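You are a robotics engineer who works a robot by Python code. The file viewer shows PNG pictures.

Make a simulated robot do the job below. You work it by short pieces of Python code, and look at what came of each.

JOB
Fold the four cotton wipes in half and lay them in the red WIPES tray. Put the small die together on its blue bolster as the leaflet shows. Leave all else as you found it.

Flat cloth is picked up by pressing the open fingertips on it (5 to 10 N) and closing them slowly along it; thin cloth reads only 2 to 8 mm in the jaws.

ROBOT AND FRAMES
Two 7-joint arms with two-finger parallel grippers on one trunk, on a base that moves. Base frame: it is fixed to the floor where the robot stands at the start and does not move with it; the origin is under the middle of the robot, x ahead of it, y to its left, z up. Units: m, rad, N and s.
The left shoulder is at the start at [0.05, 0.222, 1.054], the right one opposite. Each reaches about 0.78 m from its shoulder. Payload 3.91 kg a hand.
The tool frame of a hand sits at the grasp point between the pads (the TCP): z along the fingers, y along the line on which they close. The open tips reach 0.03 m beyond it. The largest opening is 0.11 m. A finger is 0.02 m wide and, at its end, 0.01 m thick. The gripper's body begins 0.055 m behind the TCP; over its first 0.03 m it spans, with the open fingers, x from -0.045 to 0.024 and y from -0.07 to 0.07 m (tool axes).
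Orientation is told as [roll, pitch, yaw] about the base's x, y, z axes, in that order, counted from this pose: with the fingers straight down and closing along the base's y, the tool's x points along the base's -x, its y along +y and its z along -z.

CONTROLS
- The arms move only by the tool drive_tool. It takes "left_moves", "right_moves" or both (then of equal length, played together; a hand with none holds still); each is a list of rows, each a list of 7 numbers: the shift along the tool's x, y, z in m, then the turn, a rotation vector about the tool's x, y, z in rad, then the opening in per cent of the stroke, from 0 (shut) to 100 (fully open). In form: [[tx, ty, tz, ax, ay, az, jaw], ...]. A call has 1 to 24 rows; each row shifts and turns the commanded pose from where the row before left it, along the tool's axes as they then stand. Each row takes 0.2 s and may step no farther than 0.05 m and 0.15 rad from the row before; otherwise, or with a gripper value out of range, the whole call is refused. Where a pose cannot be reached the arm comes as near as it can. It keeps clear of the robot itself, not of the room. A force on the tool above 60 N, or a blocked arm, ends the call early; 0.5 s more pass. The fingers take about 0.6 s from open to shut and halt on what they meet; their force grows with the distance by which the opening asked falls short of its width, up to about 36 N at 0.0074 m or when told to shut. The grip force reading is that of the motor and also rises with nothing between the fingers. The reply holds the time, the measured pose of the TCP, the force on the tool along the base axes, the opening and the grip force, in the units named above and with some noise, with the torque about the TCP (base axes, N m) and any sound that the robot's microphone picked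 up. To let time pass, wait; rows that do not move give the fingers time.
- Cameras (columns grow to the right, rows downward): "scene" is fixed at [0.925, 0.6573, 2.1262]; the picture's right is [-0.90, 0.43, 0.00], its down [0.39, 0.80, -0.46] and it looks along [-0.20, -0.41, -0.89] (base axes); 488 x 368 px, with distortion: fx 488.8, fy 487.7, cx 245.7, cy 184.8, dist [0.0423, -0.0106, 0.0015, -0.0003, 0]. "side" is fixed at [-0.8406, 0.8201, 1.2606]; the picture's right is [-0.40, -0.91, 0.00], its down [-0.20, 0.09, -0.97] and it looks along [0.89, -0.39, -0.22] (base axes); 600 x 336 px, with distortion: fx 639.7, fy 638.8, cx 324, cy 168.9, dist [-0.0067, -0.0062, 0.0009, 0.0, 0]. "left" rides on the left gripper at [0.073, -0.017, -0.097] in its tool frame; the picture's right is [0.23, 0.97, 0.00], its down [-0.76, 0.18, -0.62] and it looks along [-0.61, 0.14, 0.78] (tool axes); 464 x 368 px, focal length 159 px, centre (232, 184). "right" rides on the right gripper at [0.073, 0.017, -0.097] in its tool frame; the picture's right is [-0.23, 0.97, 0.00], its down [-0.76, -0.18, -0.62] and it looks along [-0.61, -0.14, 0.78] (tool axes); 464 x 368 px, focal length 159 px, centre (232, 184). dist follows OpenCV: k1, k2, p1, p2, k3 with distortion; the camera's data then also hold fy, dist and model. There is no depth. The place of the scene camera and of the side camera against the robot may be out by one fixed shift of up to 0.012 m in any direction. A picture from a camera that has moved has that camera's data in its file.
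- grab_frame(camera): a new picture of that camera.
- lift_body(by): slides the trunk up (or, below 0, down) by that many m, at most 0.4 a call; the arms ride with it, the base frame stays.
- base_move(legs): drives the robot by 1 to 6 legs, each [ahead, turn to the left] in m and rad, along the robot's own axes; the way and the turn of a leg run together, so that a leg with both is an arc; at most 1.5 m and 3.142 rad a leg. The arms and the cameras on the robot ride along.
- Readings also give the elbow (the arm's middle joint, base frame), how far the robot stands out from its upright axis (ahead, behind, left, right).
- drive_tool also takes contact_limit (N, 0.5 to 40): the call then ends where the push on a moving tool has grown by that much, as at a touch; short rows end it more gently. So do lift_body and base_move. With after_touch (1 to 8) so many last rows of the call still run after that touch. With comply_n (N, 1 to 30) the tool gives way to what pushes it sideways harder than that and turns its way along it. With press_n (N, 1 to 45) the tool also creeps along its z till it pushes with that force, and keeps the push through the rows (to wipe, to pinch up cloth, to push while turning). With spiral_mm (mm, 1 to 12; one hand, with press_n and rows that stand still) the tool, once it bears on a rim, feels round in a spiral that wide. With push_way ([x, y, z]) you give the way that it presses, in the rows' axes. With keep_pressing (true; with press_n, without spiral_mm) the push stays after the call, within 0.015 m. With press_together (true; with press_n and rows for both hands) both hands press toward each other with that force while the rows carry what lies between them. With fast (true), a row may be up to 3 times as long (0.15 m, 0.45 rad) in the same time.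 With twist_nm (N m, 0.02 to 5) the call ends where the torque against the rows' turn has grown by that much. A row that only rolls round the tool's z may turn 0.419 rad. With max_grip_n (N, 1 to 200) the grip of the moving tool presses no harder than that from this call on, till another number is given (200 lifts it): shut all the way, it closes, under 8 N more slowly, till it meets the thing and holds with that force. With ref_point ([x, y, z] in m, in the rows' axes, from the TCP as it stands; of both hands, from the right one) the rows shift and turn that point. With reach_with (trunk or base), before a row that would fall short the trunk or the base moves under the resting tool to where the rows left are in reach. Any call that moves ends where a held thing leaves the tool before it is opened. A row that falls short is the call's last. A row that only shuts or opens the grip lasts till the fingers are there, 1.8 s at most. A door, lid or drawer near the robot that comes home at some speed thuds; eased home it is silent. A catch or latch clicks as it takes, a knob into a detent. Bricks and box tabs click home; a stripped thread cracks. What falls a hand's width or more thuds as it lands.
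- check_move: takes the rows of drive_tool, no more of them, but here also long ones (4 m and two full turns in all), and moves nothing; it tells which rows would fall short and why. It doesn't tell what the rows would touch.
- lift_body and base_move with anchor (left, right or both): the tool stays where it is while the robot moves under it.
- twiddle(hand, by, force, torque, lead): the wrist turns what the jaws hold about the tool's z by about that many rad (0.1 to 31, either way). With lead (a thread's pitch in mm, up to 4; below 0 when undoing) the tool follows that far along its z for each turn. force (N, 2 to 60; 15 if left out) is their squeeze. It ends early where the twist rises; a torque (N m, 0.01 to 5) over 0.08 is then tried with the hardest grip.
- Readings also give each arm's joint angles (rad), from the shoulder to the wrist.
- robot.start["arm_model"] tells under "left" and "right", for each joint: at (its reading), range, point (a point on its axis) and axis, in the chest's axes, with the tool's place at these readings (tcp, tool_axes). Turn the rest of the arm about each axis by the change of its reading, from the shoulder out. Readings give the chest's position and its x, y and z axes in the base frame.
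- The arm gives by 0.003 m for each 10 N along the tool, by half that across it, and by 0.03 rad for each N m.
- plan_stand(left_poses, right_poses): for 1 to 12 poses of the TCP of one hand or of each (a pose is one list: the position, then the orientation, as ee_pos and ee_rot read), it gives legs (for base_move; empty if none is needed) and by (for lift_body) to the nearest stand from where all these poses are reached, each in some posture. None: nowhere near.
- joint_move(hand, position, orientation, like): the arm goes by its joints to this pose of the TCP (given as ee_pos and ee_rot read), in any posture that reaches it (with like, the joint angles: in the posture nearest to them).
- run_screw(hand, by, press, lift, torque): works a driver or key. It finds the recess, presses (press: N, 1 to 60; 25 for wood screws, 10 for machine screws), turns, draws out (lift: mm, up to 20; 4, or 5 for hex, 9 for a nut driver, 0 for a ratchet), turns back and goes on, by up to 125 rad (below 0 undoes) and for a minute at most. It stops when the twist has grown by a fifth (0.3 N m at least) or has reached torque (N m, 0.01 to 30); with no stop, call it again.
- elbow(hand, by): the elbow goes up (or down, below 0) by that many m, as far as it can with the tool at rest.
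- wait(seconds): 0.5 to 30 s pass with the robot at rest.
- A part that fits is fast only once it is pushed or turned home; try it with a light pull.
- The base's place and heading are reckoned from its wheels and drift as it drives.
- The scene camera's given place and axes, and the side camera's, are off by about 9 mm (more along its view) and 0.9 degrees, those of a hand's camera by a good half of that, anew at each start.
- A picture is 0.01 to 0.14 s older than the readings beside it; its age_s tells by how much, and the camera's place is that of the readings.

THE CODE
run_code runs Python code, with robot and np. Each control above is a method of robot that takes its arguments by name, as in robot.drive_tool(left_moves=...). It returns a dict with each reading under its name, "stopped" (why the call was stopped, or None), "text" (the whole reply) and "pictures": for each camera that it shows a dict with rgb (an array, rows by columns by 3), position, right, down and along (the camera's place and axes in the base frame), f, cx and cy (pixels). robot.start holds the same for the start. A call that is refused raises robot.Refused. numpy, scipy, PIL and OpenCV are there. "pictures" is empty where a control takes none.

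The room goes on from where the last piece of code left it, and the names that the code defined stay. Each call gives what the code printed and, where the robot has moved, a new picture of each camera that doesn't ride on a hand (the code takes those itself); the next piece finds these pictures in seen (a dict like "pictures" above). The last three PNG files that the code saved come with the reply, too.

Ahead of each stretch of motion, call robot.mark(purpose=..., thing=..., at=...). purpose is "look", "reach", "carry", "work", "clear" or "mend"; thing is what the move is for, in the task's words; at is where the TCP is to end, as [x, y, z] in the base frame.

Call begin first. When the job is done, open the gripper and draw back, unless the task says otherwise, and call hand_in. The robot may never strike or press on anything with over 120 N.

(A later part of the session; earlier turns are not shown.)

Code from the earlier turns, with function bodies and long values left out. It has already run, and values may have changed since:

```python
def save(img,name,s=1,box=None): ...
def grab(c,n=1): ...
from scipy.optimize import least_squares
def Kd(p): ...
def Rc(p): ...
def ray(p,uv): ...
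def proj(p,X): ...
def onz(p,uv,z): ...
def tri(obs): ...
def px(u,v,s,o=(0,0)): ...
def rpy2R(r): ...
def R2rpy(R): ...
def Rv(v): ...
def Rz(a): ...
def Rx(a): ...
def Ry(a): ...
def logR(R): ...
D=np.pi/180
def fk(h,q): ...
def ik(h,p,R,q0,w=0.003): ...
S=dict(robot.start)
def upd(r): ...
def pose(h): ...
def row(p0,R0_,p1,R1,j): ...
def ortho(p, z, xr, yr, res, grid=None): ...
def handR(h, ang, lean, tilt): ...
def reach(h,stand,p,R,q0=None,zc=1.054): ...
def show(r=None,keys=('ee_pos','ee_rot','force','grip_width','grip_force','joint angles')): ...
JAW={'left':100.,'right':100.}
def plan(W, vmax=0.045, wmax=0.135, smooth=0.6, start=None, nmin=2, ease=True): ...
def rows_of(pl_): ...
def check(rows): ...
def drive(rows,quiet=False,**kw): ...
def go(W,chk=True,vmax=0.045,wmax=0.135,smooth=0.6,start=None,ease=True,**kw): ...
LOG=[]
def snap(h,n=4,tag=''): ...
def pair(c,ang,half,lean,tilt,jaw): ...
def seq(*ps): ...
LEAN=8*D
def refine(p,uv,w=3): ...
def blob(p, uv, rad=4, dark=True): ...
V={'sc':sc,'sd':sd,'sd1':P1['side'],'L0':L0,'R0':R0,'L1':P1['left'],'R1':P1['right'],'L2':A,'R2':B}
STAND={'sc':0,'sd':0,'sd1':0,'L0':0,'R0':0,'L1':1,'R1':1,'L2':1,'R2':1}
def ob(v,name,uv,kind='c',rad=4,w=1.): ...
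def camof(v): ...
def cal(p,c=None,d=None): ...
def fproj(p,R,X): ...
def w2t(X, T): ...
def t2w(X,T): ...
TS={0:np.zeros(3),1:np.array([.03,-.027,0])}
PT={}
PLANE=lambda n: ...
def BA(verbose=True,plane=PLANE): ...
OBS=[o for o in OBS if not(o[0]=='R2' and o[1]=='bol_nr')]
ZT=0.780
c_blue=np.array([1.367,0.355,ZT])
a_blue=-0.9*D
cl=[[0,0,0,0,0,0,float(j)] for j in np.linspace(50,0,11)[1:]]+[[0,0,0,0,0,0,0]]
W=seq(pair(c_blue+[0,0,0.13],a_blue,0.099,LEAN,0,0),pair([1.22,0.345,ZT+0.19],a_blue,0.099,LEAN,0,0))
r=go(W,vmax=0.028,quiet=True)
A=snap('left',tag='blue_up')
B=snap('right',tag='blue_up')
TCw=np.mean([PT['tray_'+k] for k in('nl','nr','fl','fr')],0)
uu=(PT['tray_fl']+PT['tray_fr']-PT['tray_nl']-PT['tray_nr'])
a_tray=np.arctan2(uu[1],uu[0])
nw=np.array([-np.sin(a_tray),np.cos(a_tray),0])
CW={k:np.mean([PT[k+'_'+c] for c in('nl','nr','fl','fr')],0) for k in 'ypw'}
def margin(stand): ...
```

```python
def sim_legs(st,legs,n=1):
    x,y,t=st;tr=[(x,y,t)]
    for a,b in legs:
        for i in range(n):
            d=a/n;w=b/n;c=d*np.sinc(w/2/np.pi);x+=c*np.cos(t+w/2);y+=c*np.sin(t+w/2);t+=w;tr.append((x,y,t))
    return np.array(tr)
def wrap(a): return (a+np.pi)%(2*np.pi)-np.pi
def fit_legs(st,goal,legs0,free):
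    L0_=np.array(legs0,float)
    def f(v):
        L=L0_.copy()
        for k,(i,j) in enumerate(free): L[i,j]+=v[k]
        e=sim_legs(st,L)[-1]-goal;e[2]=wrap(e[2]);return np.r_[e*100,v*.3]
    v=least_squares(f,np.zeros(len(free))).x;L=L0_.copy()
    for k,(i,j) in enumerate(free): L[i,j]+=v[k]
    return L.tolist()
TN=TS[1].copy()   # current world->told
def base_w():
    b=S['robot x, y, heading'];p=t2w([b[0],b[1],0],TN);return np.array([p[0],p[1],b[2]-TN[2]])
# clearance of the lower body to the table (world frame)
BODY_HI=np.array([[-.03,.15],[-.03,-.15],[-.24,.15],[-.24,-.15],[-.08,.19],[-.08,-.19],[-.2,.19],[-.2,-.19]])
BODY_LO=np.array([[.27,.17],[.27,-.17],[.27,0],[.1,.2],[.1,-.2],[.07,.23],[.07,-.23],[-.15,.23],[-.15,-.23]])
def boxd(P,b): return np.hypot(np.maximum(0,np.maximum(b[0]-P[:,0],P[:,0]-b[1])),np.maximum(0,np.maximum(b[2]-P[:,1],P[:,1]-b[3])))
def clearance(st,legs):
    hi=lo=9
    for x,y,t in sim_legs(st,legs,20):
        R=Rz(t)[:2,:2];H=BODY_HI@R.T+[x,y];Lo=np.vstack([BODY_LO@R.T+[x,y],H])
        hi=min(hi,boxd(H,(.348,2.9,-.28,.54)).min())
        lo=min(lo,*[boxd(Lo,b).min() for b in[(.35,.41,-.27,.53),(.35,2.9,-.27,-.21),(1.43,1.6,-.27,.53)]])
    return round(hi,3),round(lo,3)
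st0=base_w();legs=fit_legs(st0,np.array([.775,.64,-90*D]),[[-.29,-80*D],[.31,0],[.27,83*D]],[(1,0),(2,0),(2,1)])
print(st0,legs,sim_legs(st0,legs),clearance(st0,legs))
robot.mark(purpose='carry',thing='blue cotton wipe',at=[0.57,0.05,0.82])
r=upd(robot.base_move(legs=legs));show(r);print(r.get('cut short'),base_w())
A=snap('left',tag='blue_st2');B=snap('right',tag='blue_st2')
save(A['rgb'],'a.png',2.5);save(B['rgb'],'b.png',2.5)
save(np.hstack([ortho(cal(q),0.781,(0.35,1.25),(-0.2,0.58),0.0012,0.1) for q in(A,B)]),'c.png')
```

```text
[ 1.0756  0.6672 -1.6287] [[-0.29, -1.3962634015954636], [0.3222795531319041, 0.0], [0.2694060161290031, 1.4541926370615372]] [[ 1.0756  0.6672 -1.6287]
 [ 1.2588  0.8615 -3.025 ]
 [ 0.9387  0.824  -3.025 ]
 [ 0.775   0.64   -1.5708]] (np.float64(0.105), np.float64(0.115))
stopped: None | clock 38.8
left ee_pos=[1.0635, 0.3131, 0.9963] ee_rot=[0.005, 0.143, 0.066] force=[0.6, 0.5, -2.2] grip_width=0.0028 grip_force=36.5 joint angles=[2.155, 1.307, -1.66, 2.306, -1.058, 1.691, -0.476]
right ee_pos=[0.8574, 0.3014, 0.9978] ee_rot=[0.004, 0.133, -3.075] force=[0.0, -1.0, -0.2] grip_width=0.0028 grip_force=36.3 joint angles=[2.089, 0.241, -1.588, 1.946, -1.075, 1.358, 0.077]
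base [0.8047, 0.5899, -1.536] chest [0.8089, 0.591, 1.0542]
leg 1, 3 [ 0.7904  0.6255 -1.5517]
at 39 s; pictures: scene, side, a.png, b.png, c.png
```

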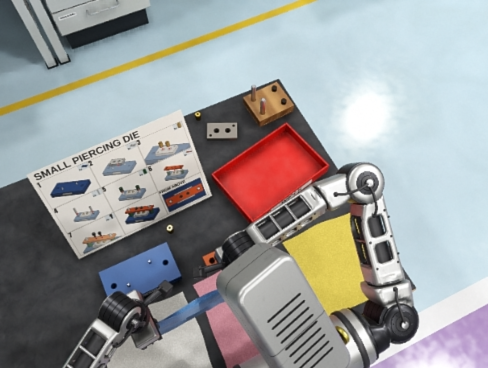

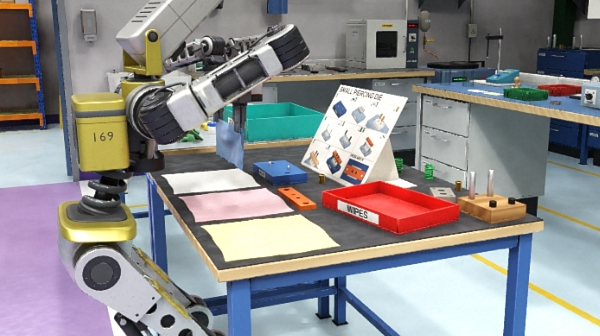

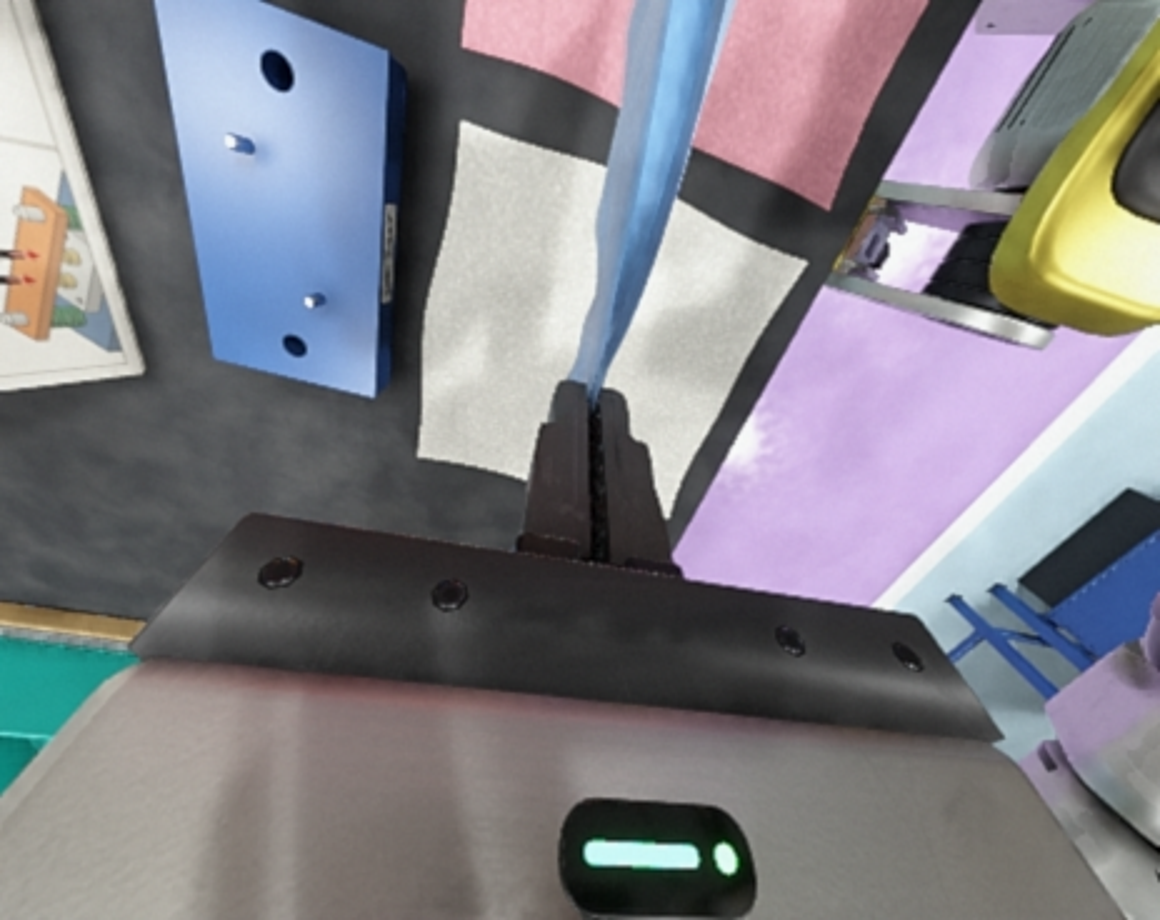

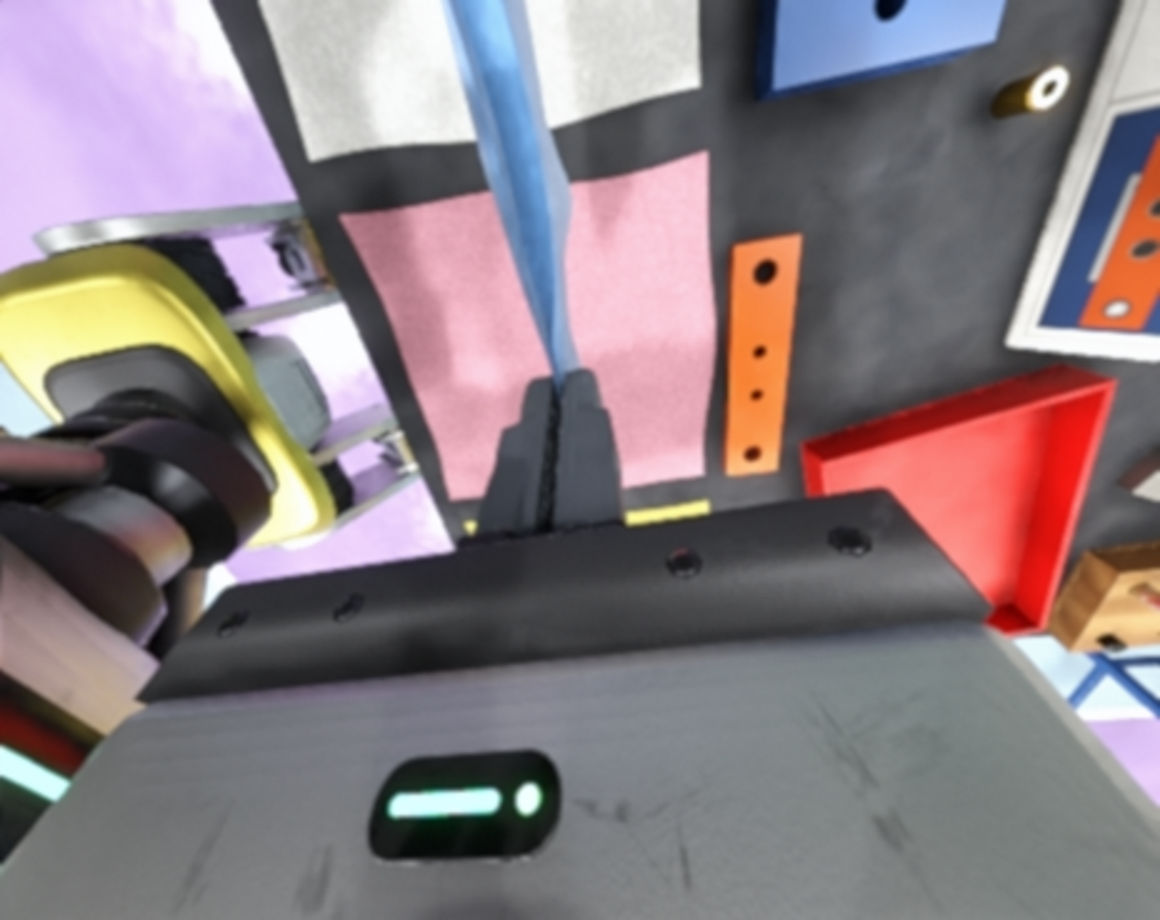

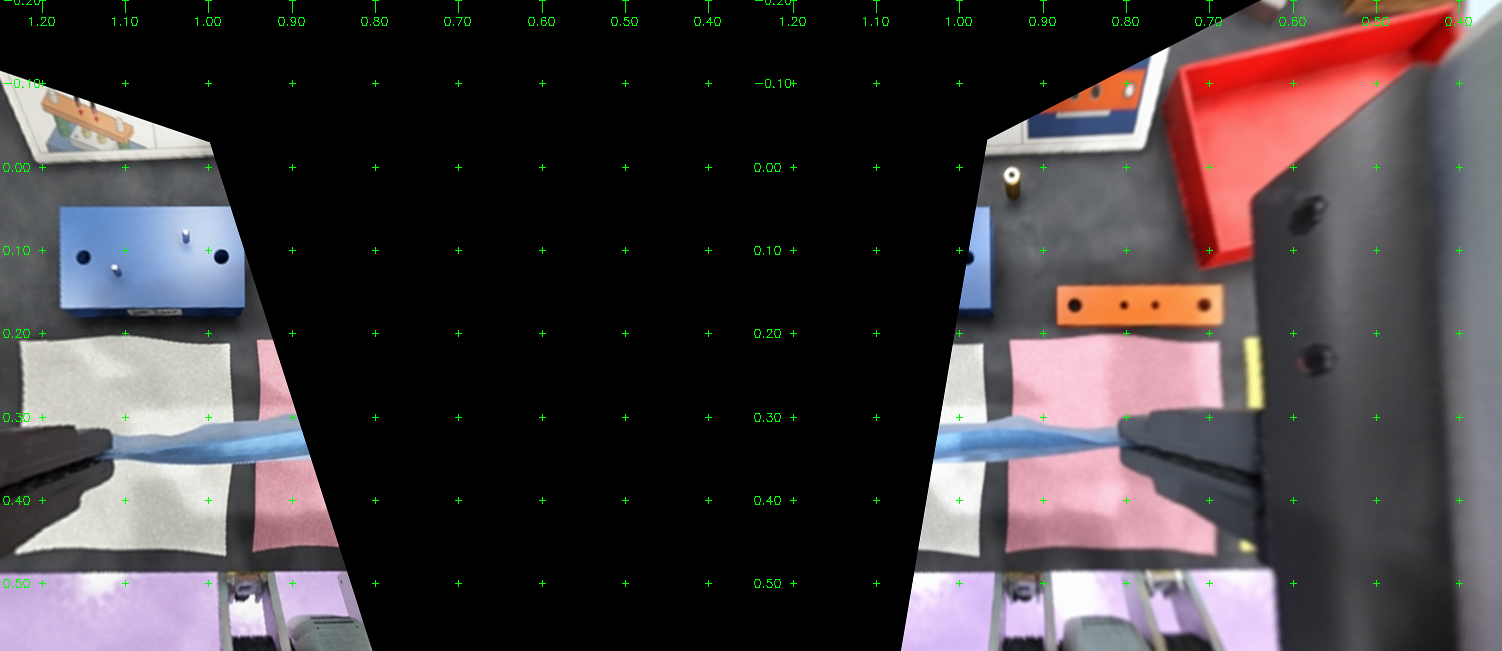

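```python
def addview(n,p,s): V[n]=p;STAND[n]=s
TS[2]=TS[1]+[.012,-.015,0]
addview('L3',A,2);addview('R3',B,2)
for k,uv in dict(w_nr=(461,120),w_nl=(808,262),w_fr=(417,457),p_fr=(461,47),p_fl=(831,210),bol_fr=(214,359),bol_fl=(375,398),leaf_bl=(146,373)).items(): ob('L3',k,px(*uv,2.5))
for k,uv,rd in [('hA',(277,70),11),('hB',(294,345),7)]: ob('L3',k,px(*uv,2.5),'d',rd)
for k,uv in dict(w_nr=(701,87),w_nl=(310,162),p_fr=(709,150),p_fl=(339,214),p_nr=(704,475),p_nl=(450,501),tray_fr=(1116,379),tray_nr=(1047,630),leaf_br=(1006,346)).items(): ob('R3',k,px(*uv,2.5))
for k,uv,rd in [('o4',(765,271),7),('o3',(759,352),4.5),('o2',(756,395),4),('o1',(752,453),5),('bush1',(1049,88),3.5)]: ob('R3',k,px(*uv,2.5),'d',rd)
ob('sc','leaf_br',px(636,587,3));ob('L1','leaf_br',px(140,437,2.5));ob('L1','leaf_bl',px(545,481,2.5))
addview('L2b',LOG[2],1);addview('R2b',LOG[3],1)
for v in('L2b','R2b'):
    for k in ('b_fr','b_fl') if v[0]=='L' else ('b_nr','b_nl'):
        uv=proj(cal(V[v]),w2t(PT[k],TS[1]));ob(v,k,uv);print(v,k,uv,OBS[-1][2])
addview('R2c',LOG[9],1)
for k,uv in dict(w_fr=(1521-928,86),w_fl=(1222-928,171),bol_fr=(1733-928,126),bol_nr=(1681-928,360),bol_nl=(1566-928,380),leaf_br=(1709-928,451)).items(): ob('R2c',k,px(*uv,2))
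for k,uv,rd in [('hB',(1646-928,185),8),('hA',(1623-928,350),5.5)]: ob('R2c',k,px(*uv,2),'d',rd)
BA()
TN=TS[2].copy()
for n in sorted(PT):
    if n[:2] in('tr','w_','p_','y_','le'): print(n,PT[n],w2t(PT[n],TN))
print(base_w())
```

```text
L2b b_fr [ 95.6099 158.0813] [ 94.3319 158.7793]
L2b b_fl [337.0446 204.4014] [338.1435 205.4657]
R2b b_nr [369.4654 151.5485] [370.4463 152.2672]
R2b b_nl [124.3883 195.5068] [124.2927 196.0064]
left [-0.0037 -0.0016  0.0018 -0.0062 -0.0009 -0.0068] +- [0.0008 0.0017 0.0023 0.0025 0.002  0.0022]
right [ 0.0059  0.0031  0.002  -0.0002 -0.0033 -0.0034] +- [0.0007 0.0015 0.0023 0.0017 0.0019 0.0021]
scene [-0.006  -0.0068  0.0029 -0.0084  0.0033  0.0134] +- [0.0067 0.0053 0.004  0.0033 0.0043 0.0029]
side [-0.0072 -0.0027  0.0159 -0.0044 -0.005   0.0014] +- [0.0044 0.0034 0.0041 0.0013 0.003  0.0016]
{0: array([0., 0., 0.]), 1: array([ 0.0251, -0.0331,  0.0162]), 2: array([ 0.0402, -0.0485,  0.0157])}
L0 rms 0.56 [('tray_nr', [-0.7, -1.2])]
L1 rms 0.22 []
L2 rms 0.12 []
L2b rms 0.12 []
L3 rms 0.17 []
R0 rms 1.03 [('tray_nl', [-0.1, -1.6]), ('tray_nr', [1.4, 1.5])]
R1 rms 0.39 [('bol_nl', [0.7, 1.0])]
R2 rms 0.16 []
R2b rms 0.09 []
R2c rms 0.20 []
R3 rms 0.25 []
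sc rms 0.64 [('tray_nr', [-1.1, -0.0]), ('tray_fl', [-0.4, -2.6]), ('bol_fl', [-1.0, 1.0])]
sd rms 0.55 [('bol_fr', [-0.7, 0.6]), ('b_fl', [-1.0, -0.7]), ('b_nr', [0.9, -0.5])]
leaf_bl [1.1591 0.041  0.7832] [ 1.2018 -0.0019  0.7832]
leaf_br [0.7393 0.0312 0.7852] [ 0.7822 -0.0182  0.7852]
p_fl [0.911  0.5079 0.781 ] [0.9464 0.461  0.781 ]
p_fr [0.9019 0.2546 0.7813] [0.9412 0.2077 0.7813]
p_nl [0.6613 0.513  0.7812] [0.6966 0.4623 0.7812]
p_nr [0.6523 0.2605 0.7808] [0.6917 0.2097 0.7808]
tray_fl [0.6738 0.1753 0.8176] [0.7145 0.1248 0.8176]
tray_fr [ 0.7151 -0.0213  0.8186] [ 0.7588 -0.0711  0.8186]
tray_nl [0.382  0.1115 0.8188] [0.4236 0.0564 0.8188]
tray_nr [ 0.4242 -0.0841  0.8188] [ 0.469  -0.1385  0.8188]
w_fl [1.1943 0.5056 0.781 ] [1.2297 0.4632 0.781 ]
w_fr [1.1845 0.2518 0.7809] [1.2239 0.2093 0.7809]
w_nl [0.9426 0.5119 0.781 ] [0.9779 0.4656 0.781 ]
w_nr [0.934  0.2582 0.7809] [0.9733 0.2117 0.7809]
y_fl [0.6285 0.5096 0.7809] [0.6639 0.4583 0.7809]
y_fr [0.6211 0.2567 0.7809] [0.6604 0.2054 0.7809]
y_nl [0.3788 0.5154 0.781 ] [0.4141 0.4602 0.781 ]
y_nr [0.3702 0.2621 0.781 ] [0.4095 0.2068 0.781 ]
[ 0.7713  0.6389 -1.5517]
at 39 s; pictures: none, as the robot has not moved
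```

```python
TC=w2t(np.mean([PT['tray_'+k] for k in('nl','nr','fl','fr')],0),TN);TC[2]=0
uu=(PT['tray_fl']+PT['tray_fr']-PT['tray_nl']-PT['tray_nr']);aT=np.arctan2(uu[1],uu[0])+TN[2]
nT=np.array([-np.sin(aT),np.cos(aT),0]);uT=np.array([np.cos(aT),np.sin(aT),0]);print(TC,aT/D)
ZF=0.784
def tp(n,h,tilt,jaw=0,zf=ZF,half=0.099,du=0.): return pair(TC+n*nT+du*uT+[0,0,zf+h],aT,half,LEAN,tilt*D,jaw)
L=0.105
W=seq(tp(-0.02,L+0.075,34),tp(-0.072,L+0.035,40))
full=seq(tp(-0.02,L+0.075,34),tp(-0.072,L+0.035,40),tp(-0.072,L+.003,40),tp(-0.052,L-.012,38),tp(0.032,0.022,27),tp(0.043,0.011,25))
print(check(rows_of(plan(full))))
r=go(W,vmax=0.04,quiet=True);show(r)
A=snap('left',tag='blue_hov');B=snap('right',tag='blue_hov')
save(np.hstack([A['rgb'][:260],B['rgb'][:260]]),'a.png',2)
s_=grab('side',4);save(s_['rgb'],'b.png',8,(310,110,470,240))
save(grab('scene',4)['rgb'],'c.png',6,(190,100,360,240))
```

```text
[ 0.5915 -0.0071  0.    ] 13.153344092040044
every row is in reach
stopped: None | clock 42.7
left ee_pos=[0.703, -0.0344, 0.9461] ee_rot=[-0.703, 0.108, 0.141] force=[-0.6, 0.7, -3.2] grip_width=0.0028 grip_force=36.1 joint angles=[1.785, -0.351, -1.906, 0.661, -1.754, 1.11, -0.284]
right ee_pos=[0.5026, -0.082, 0.9464] ee_rot=[0.7, 0.105, -2.82] force=[-0.2, -0.7, -0.2] grip_width=0.0028 grip_force=36.1 joint angles=[1.684, 0.822, -1.644, 1.066, -1.368, 0.92, -1.623]
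base [0.8047, 0.5897, -1.536] chest [0.809, 0.5909, 1.0536]
at 44 s; pictures: scene, side, a.png, b.png, c.png
```

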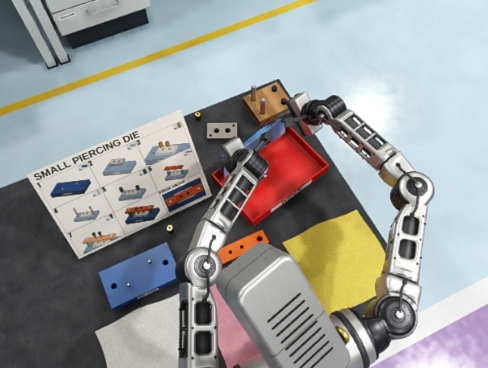

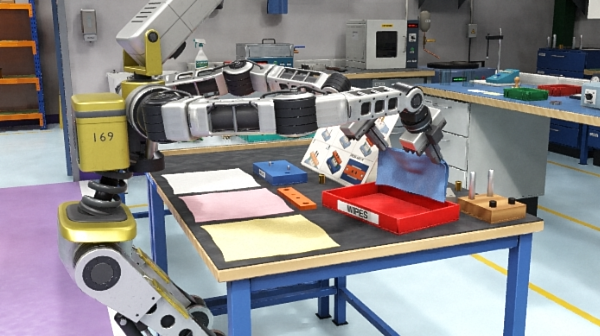

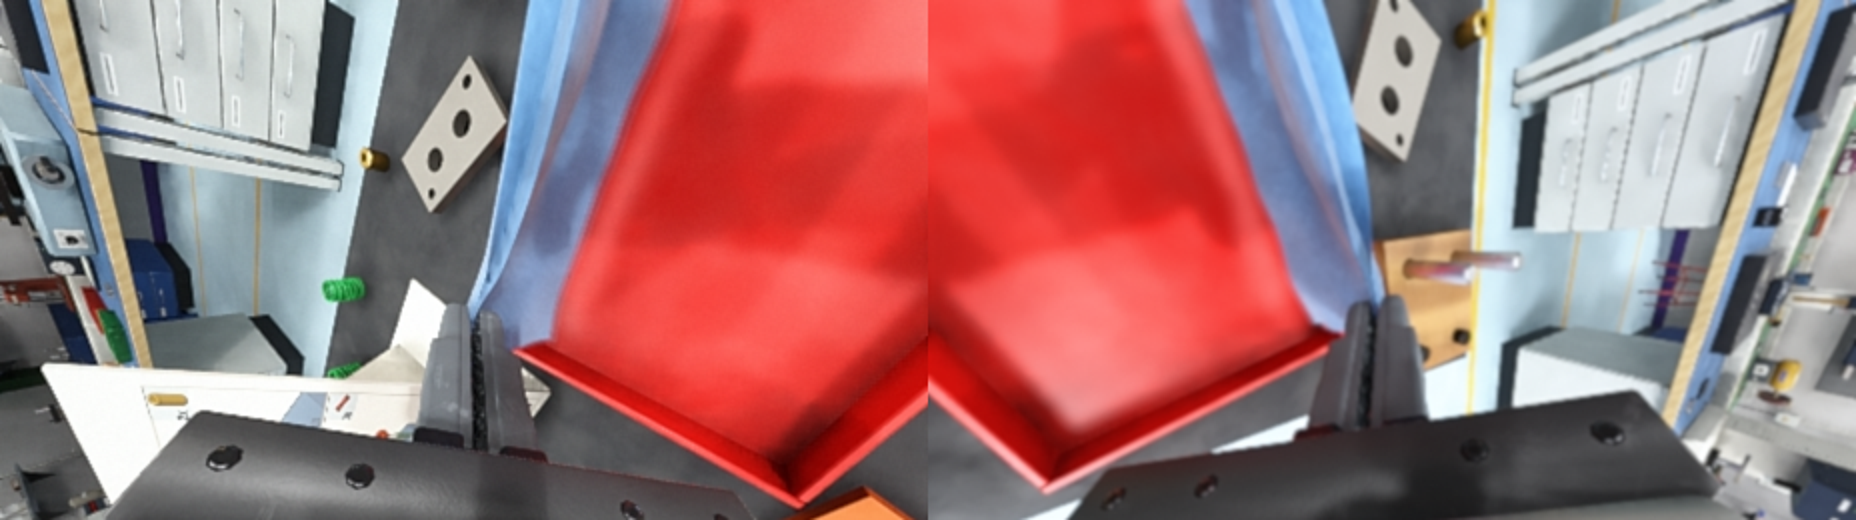

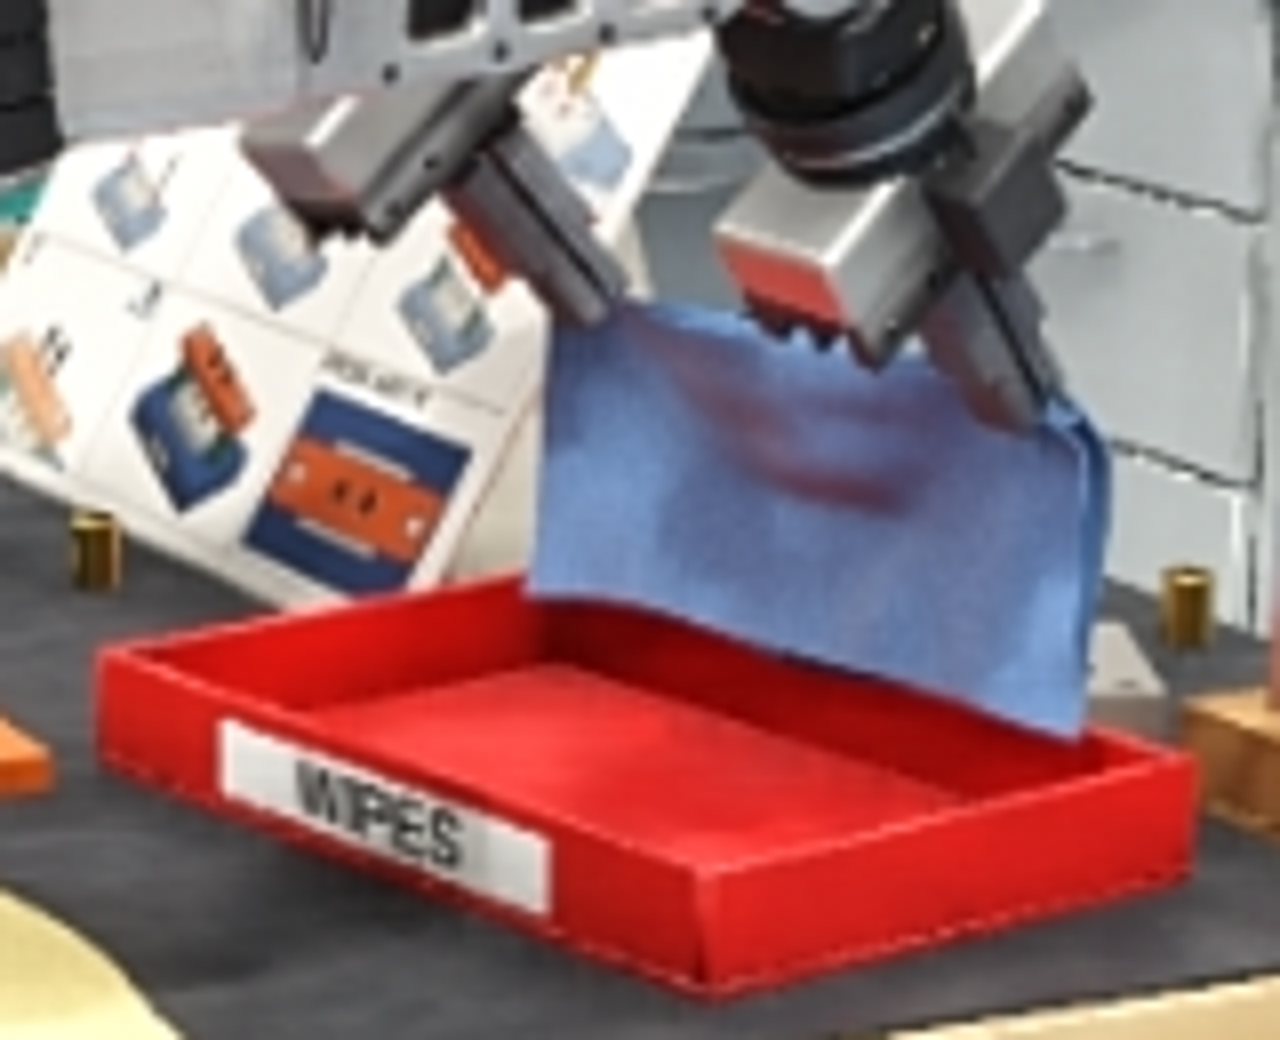

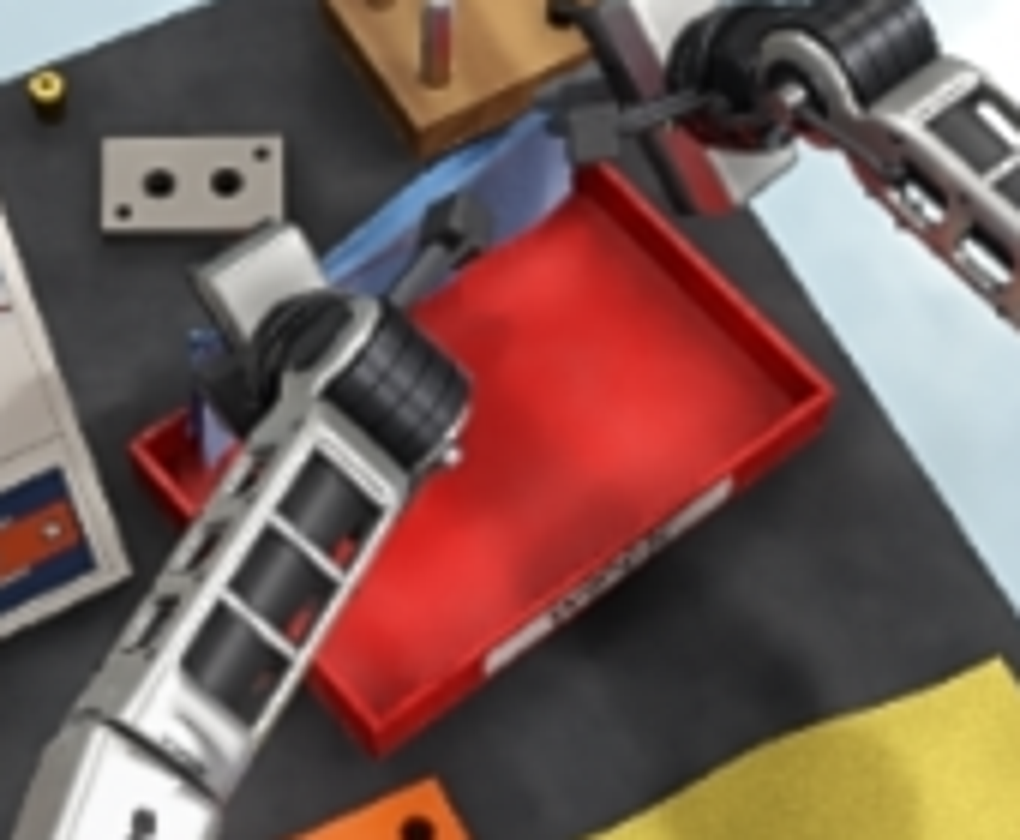

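```python
def fixcam(p,c):
    q=cal(p,c);q['position']=w2t(q['position'],TN);R=Rz(TN[2])@Rc(q);q['right'],q['down'],q['along']=R.T;return q
sdT=fixcam(s_,'side');scT=fixcam(seen['scene'],'scene')
def trayc(X): X=np.array(X)-TC;return np.round([X@uT,X@nT,X[2]],4)
X,e=tri([(sdT,px(1080,742,8,(310,110))),(cal(B),px(1308-928,322,2)),(scT,px(570,195,6,(190,100)))]);print(trayc(X),e)
X,e=tri([(sdT,px(526,599,8,(310,110))),(cal(A),px(553,341,2)),(scT,px(205,465,6,(190,100)))]);print(trayc(X),e)
for h in('left','right'):
    p,R=pose(h);print(h,trayc(p+.03*R[:,2]))
print('tray corners',[trayc(onz(cal(q),px(*uv,2),0.8188)) for q,uv in[(A,(514,352)),(A,(800,508)),(B,(1341-928,337)),(B,(1047-928,493))]])
print('spring1',t2w(tri([(cal(A),px(343,289,2)),(sdT,px(834,490,6,(290,90)))])[0],TN),'spring2',t2w(tri([(cal(A),px(345,377,2)),(sdT,px(652,453,6,(290,90)))])[0],TN))
print('leaf top r',t2w(tri([(cal(A),px(43,364,2)),(sdT,px(708,48,6,(290,90))),(scT,px(541,327,3))])[0],TN))
print('leaf foot',t2w(tri([(cal(A),px(412,280,2)),(sdT,px(763,573,6,(290,90)))])[0],TN))
A4,B4=A,B
```

```text
[-0.1231 -0.0741  0.8201] [array([-1.1,  0.5]), array([1.5, 0.1]), array([ 0.2, -0.3])]
[ 0.1271 -0.0665  0.8173] [array([-0.4, -0.6]), array([-0.2, -2.1]), array([-0.2,  0.7])]
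left [ 0.0982 -0.0711  0.9233]
right [-0.0994 -0.0717  0.9236]
tray corners [array([ 0.1524, -0.0906,  0.8188]), array([0.1526, 0.0988, 0.8188]), array([-0.1448, -0.0935,  0.8188]), array([-0.1505,  0.0988,  0.8188])]
spring1 [ 0.8166 -0.251   0.8007] spring2 [ 0.9478 -0.2177  0.7954]
leaf top r [ 0.7438 -0.1226  1.0451]
leaf foot [ 0.7523 -0.1683  0.7796]
at 44 s; pictures: none, as the robot has not moved
```

```python
W=seq(tp(-0.068,L+.003,39),tp(-0.048,L-.012,37),tp(0.034,0.022,27),tp(0.045,0.011,25))
r=go(W,vmax=0.014,quiet=True);show(r)
A=snap('left',tag='blue_down');B=snap('right',tag='blue_down')
save(np.hstack([A['rgb'][:260],B['rgb'][:260]]),'a.png',2)
s_=grab('side',4);save(s_['rgb'],'b.png',8,(310,110,470,240))
save(grab('scene',4)['rgb'],'c.png',6,(190,100,360,240))
```

```text
stopped: None | clock 47.6
left ee_pos=[0.6802, 0.072, 0.8223] ee_rot=[-0.436, 0.129, 0.169] force=[-0.4, 1.1, -2.2] grip_width=0.0028 grip_force=35.7 joint angles=[1.66, -0.271, -1.939, 1.056, -1.752, 1.121, 0.037]
right ee_pos=[0.4786, 0.0259, 0.8213] ee_rot=[0.443, 0.131, -2.859] force=[-0.3, -1.1, 0.2] grip_width=0.0028 grip_force=36.1 joint angles=[1.548, 1.07, -1.745, 1.442, -1.475, 0.922, -1.456]
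base [0.8047, 0.5897, -1.536] chest [0.809, 0.5909, 1.0536]
at 48 s; pictures: scene, side, a.png, b.png, c.png
```

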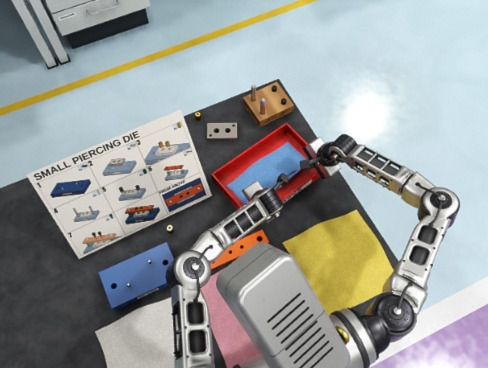

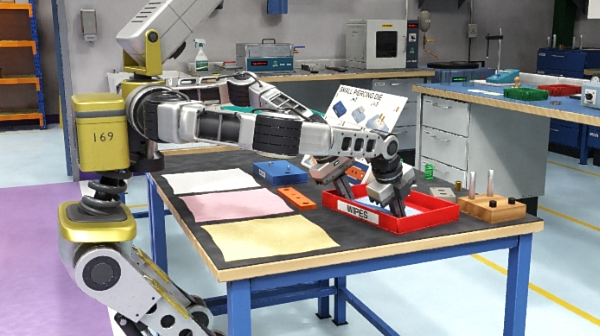

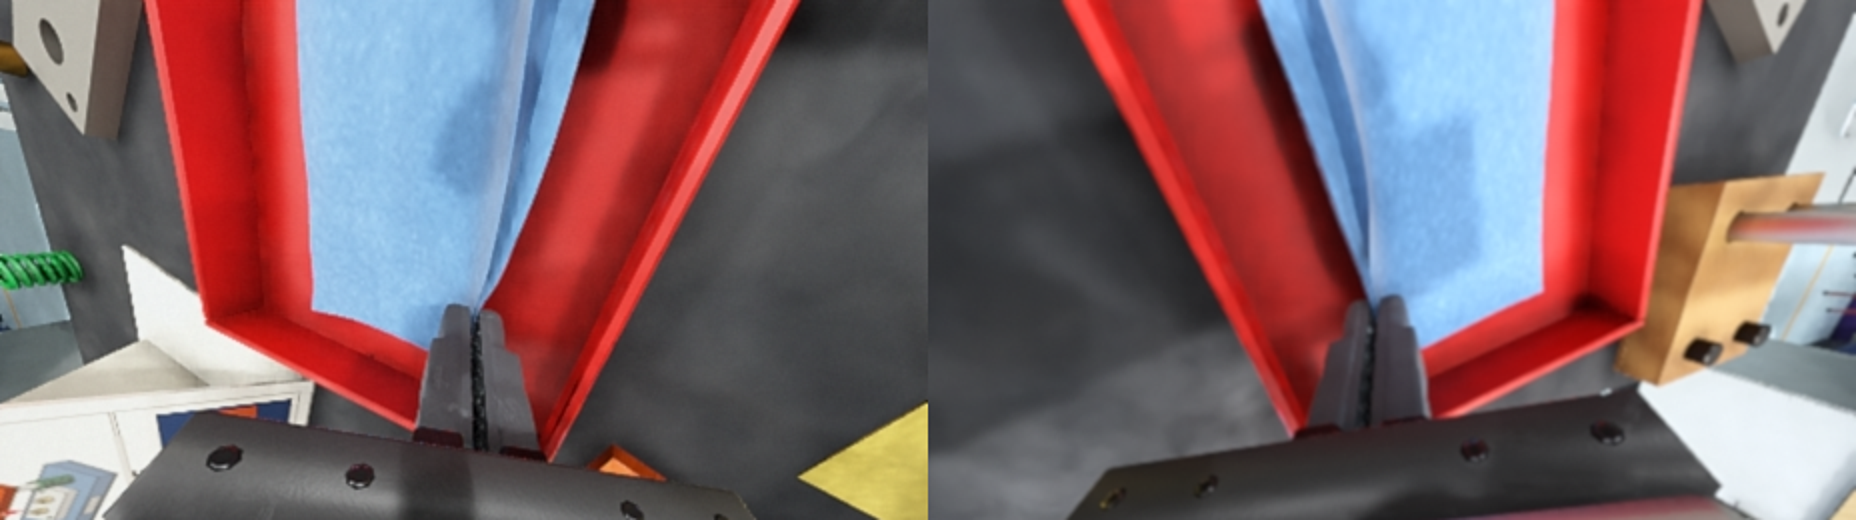

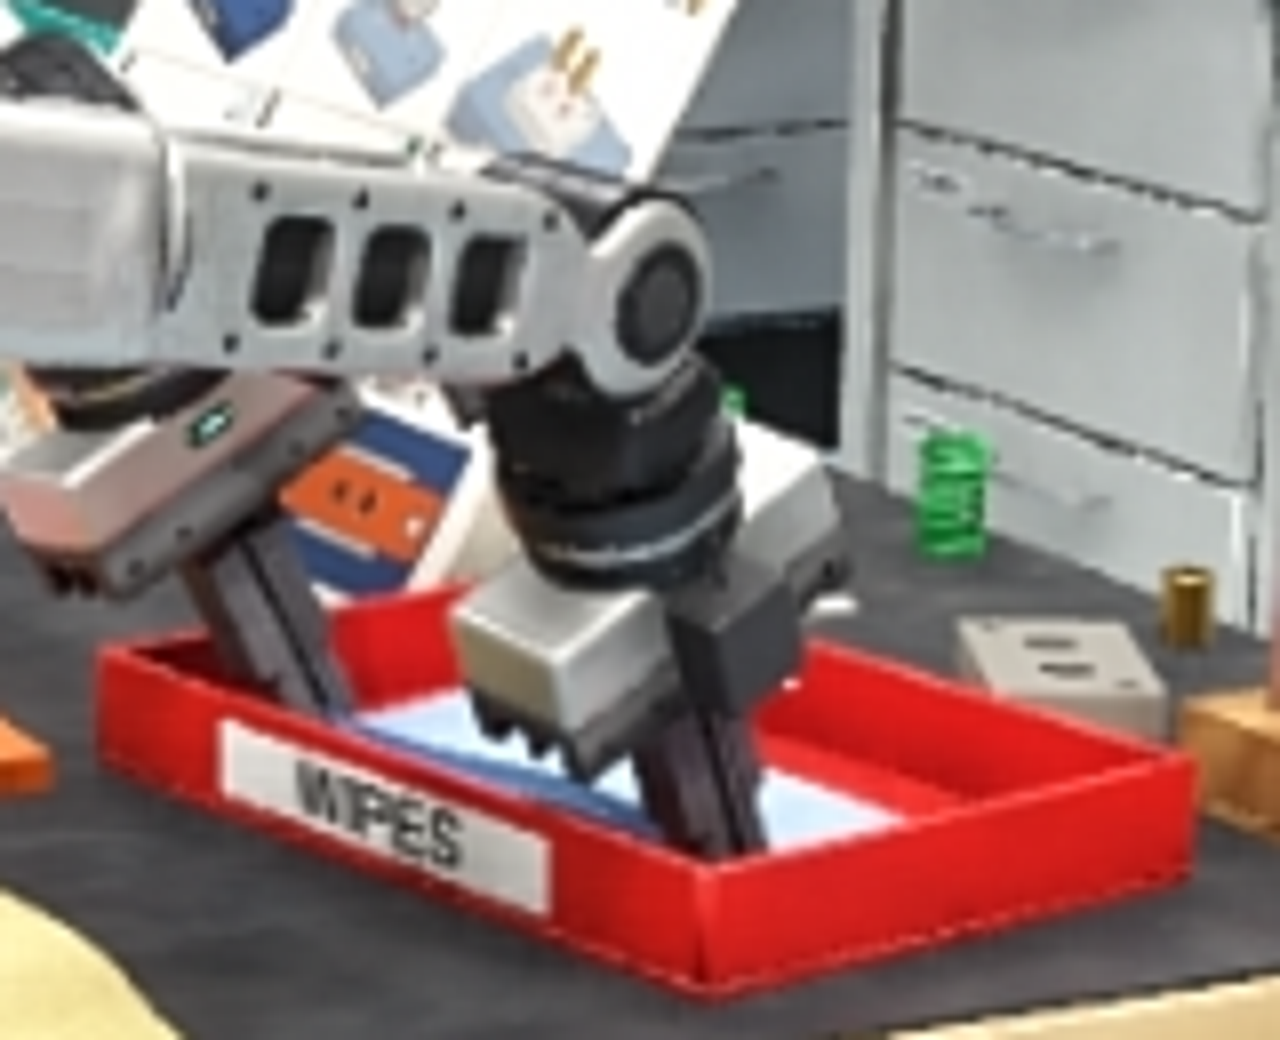

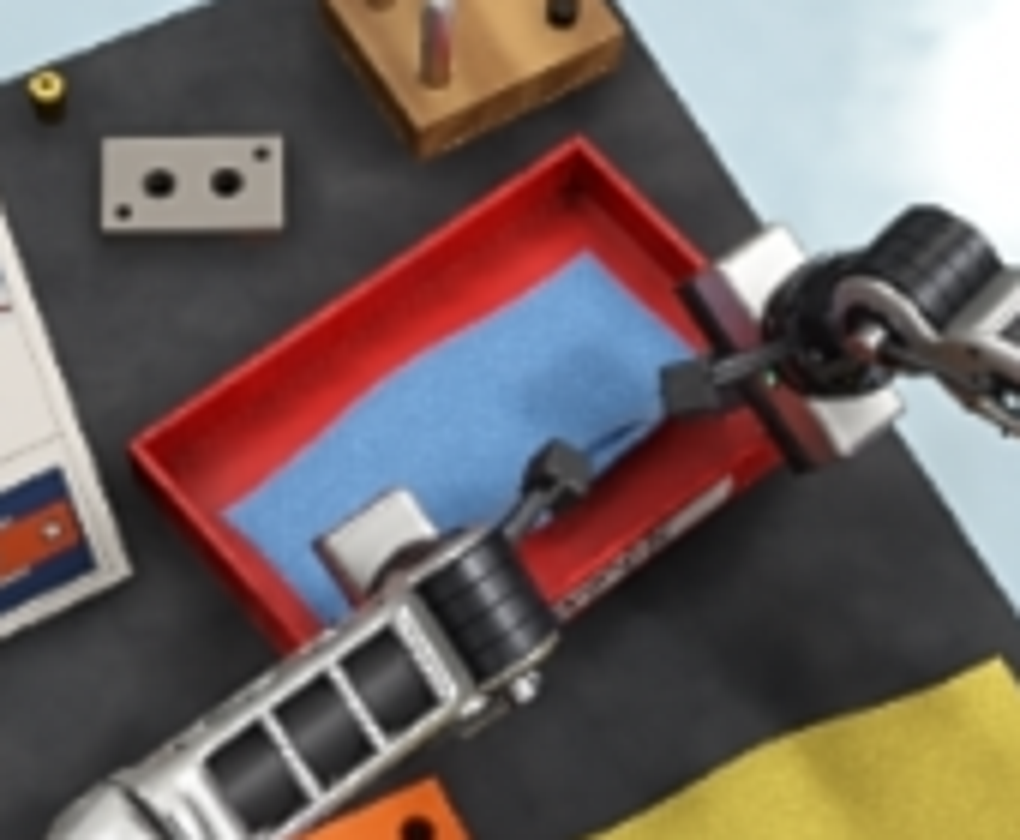

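```python
robot.mark(purpose='clear',thing='blue cotton wipe',at=[0.6,0.1,0.93])
def release():
    op=[[0,0,-0.001,0,0,0,10.],[0,0,-0.002,0,0,0,20.],[0,0,-0.003,0,0,0,21.],[0,0,-0.008,0,0,0,21.],[0,0,-0.015,0,0,0,21.]]
    return op
def after(h,rs):
    p,R=pose(h)
    for x in rs: p=p+R@np.array(x[:3]);R=R@Rv(x[3:6])
    return p,R
op=release();st={h:after(h,op) for h in JAW};JAW.update(left=21.,right=21.)
rw=rows_of(plan(seq(tp(0.075,0.075,22,25),tp(0.11,0.12,15,40)),vmax=.03,start=st))
r=drive({h:op+rw[h] for h in rw},quiet=True);show(r)
A=snap('left',tag='blue_rel');B=snap('right',tag='blue_rel')
save(np.hstack([A['rgb'][:260],B['rgb'][:260]]),'a.png',2)
s_=grab('side',4);save(s_['rgb'],'b.png',8,(310,150,470,240))
save(grab('scene',4)['rgb'],'c.png',6,(190,100,360,240))
```

```text
stopped: None | clock 50.4
left ee_pos=[0.6645, 0.1316, 0.9332] ee_rot=[-0.267, 0.129, 0.192] force=[-1.0, 1.4, -3.4] grip_width=0.0444 grip_force=0.1 joint angles=[1.855, -0.234, -1.717, 1.168, -1.499, 1.356, 0.012]
right ee_pos=[0.465, 0.0828, 0.9333] ee_rot=[0.26, 0.133, -2.871] force=[-0.5, -0.7, -1.0] grip_width=0.0437 grip_force=0.1 joint angles=[1.82, 1.161, -1.703, 1.559, -1.386, 1.389, -1.4]
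base [0.8047, 0.5897, -1.536] chest [0.809, 0.5909, 1.0544]
at 50 s; pictures: scene, side, a.png, b.png, c.png
```

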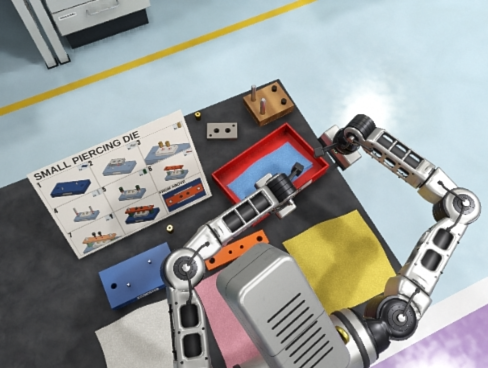

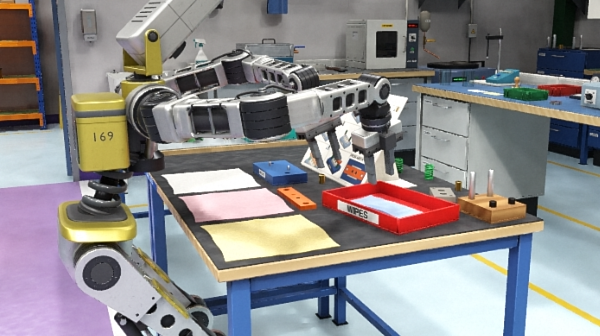

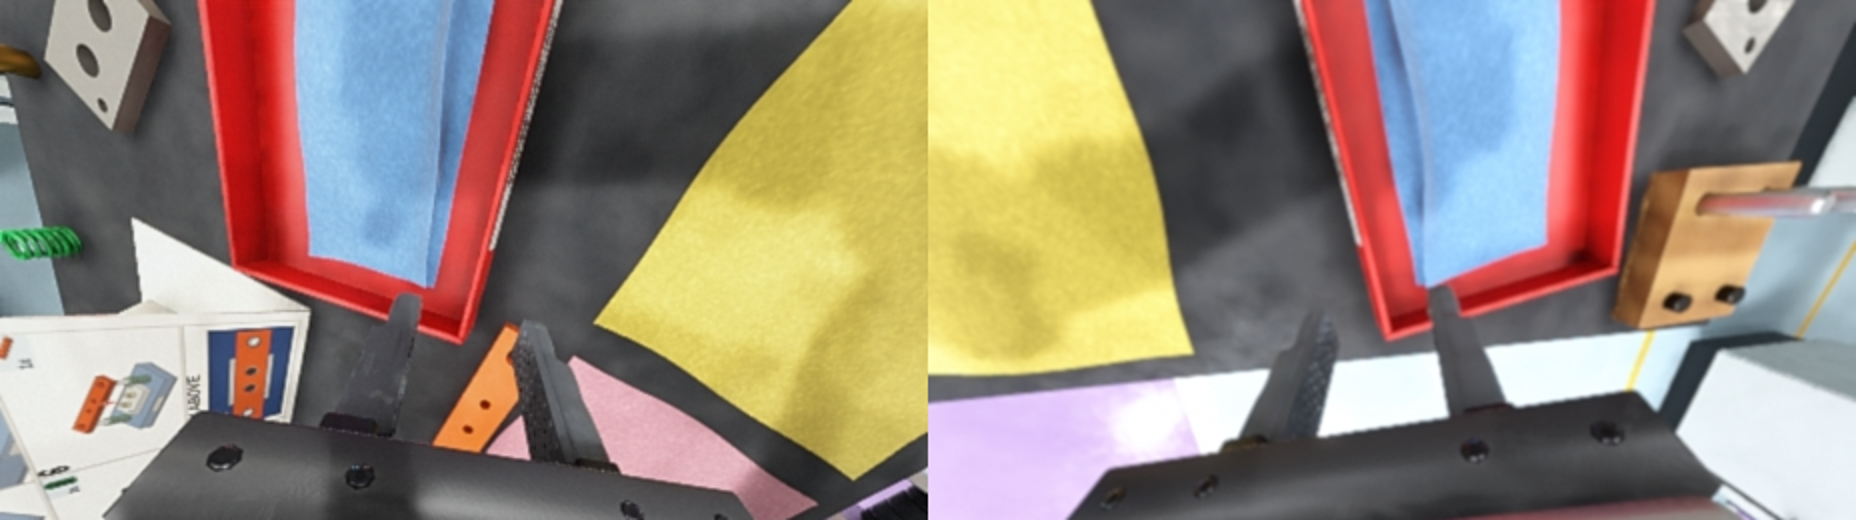

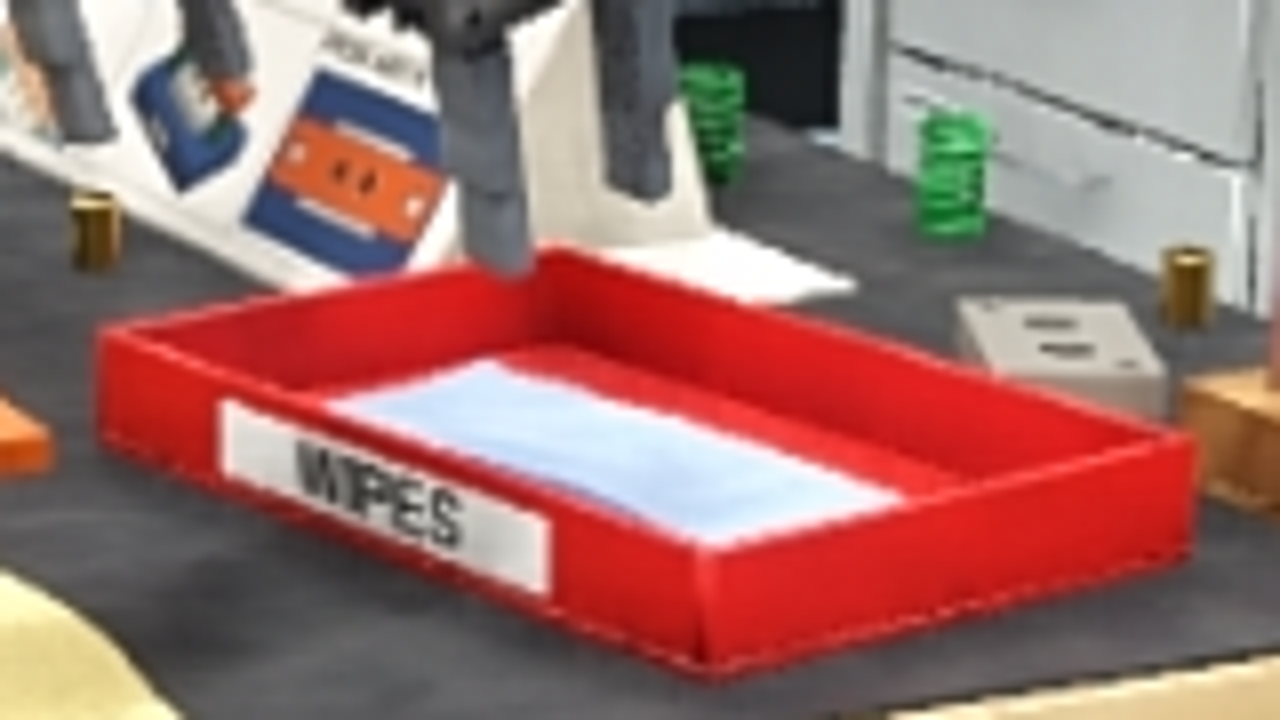

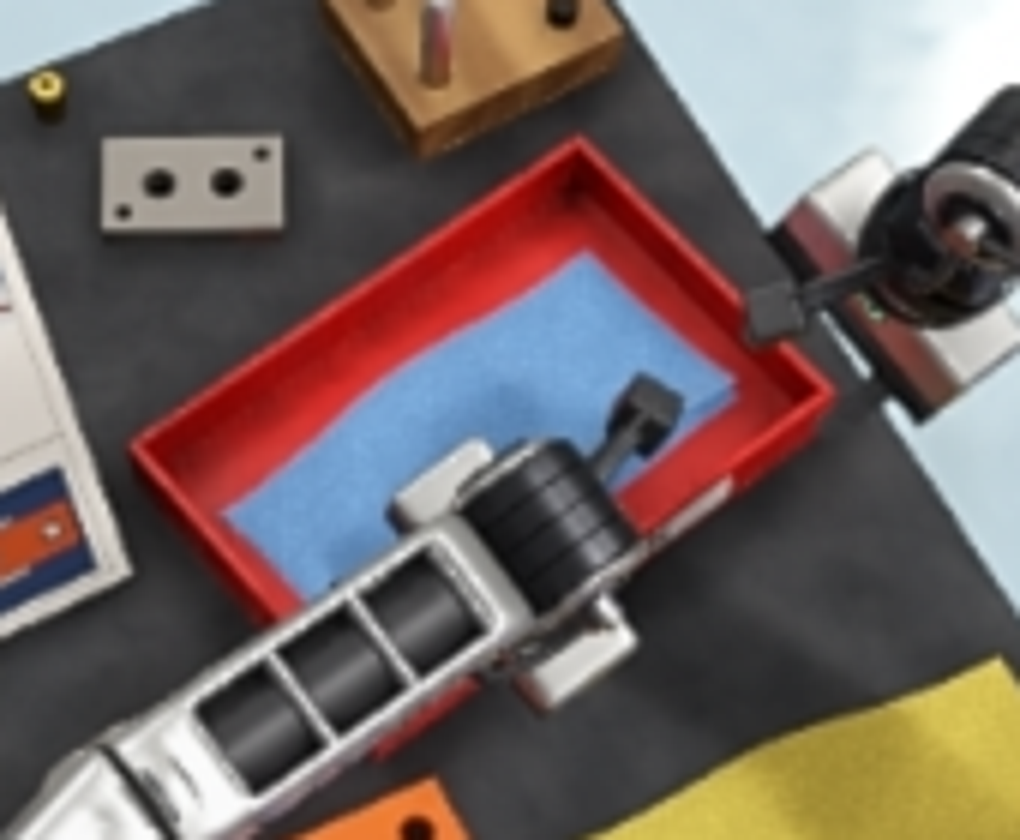

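```python
def trayview(p,z,res=0.0004):
    q=dict(p);R=Rz(-aT);q['position']=R@(np.array(p['position'])-TC);Rr=R@Rc(p);q['right'],q['down'],q['along']=Rr.T
    return ortho(q,z,(-0.16,0.16),(-0.11,0.11),res,0.05)
save(np.hstack([trayview(cal(A),0.787),trayview(cal(B),0.787)]),'a.png')
```

```text
at 50 s; pictures: a.png
```

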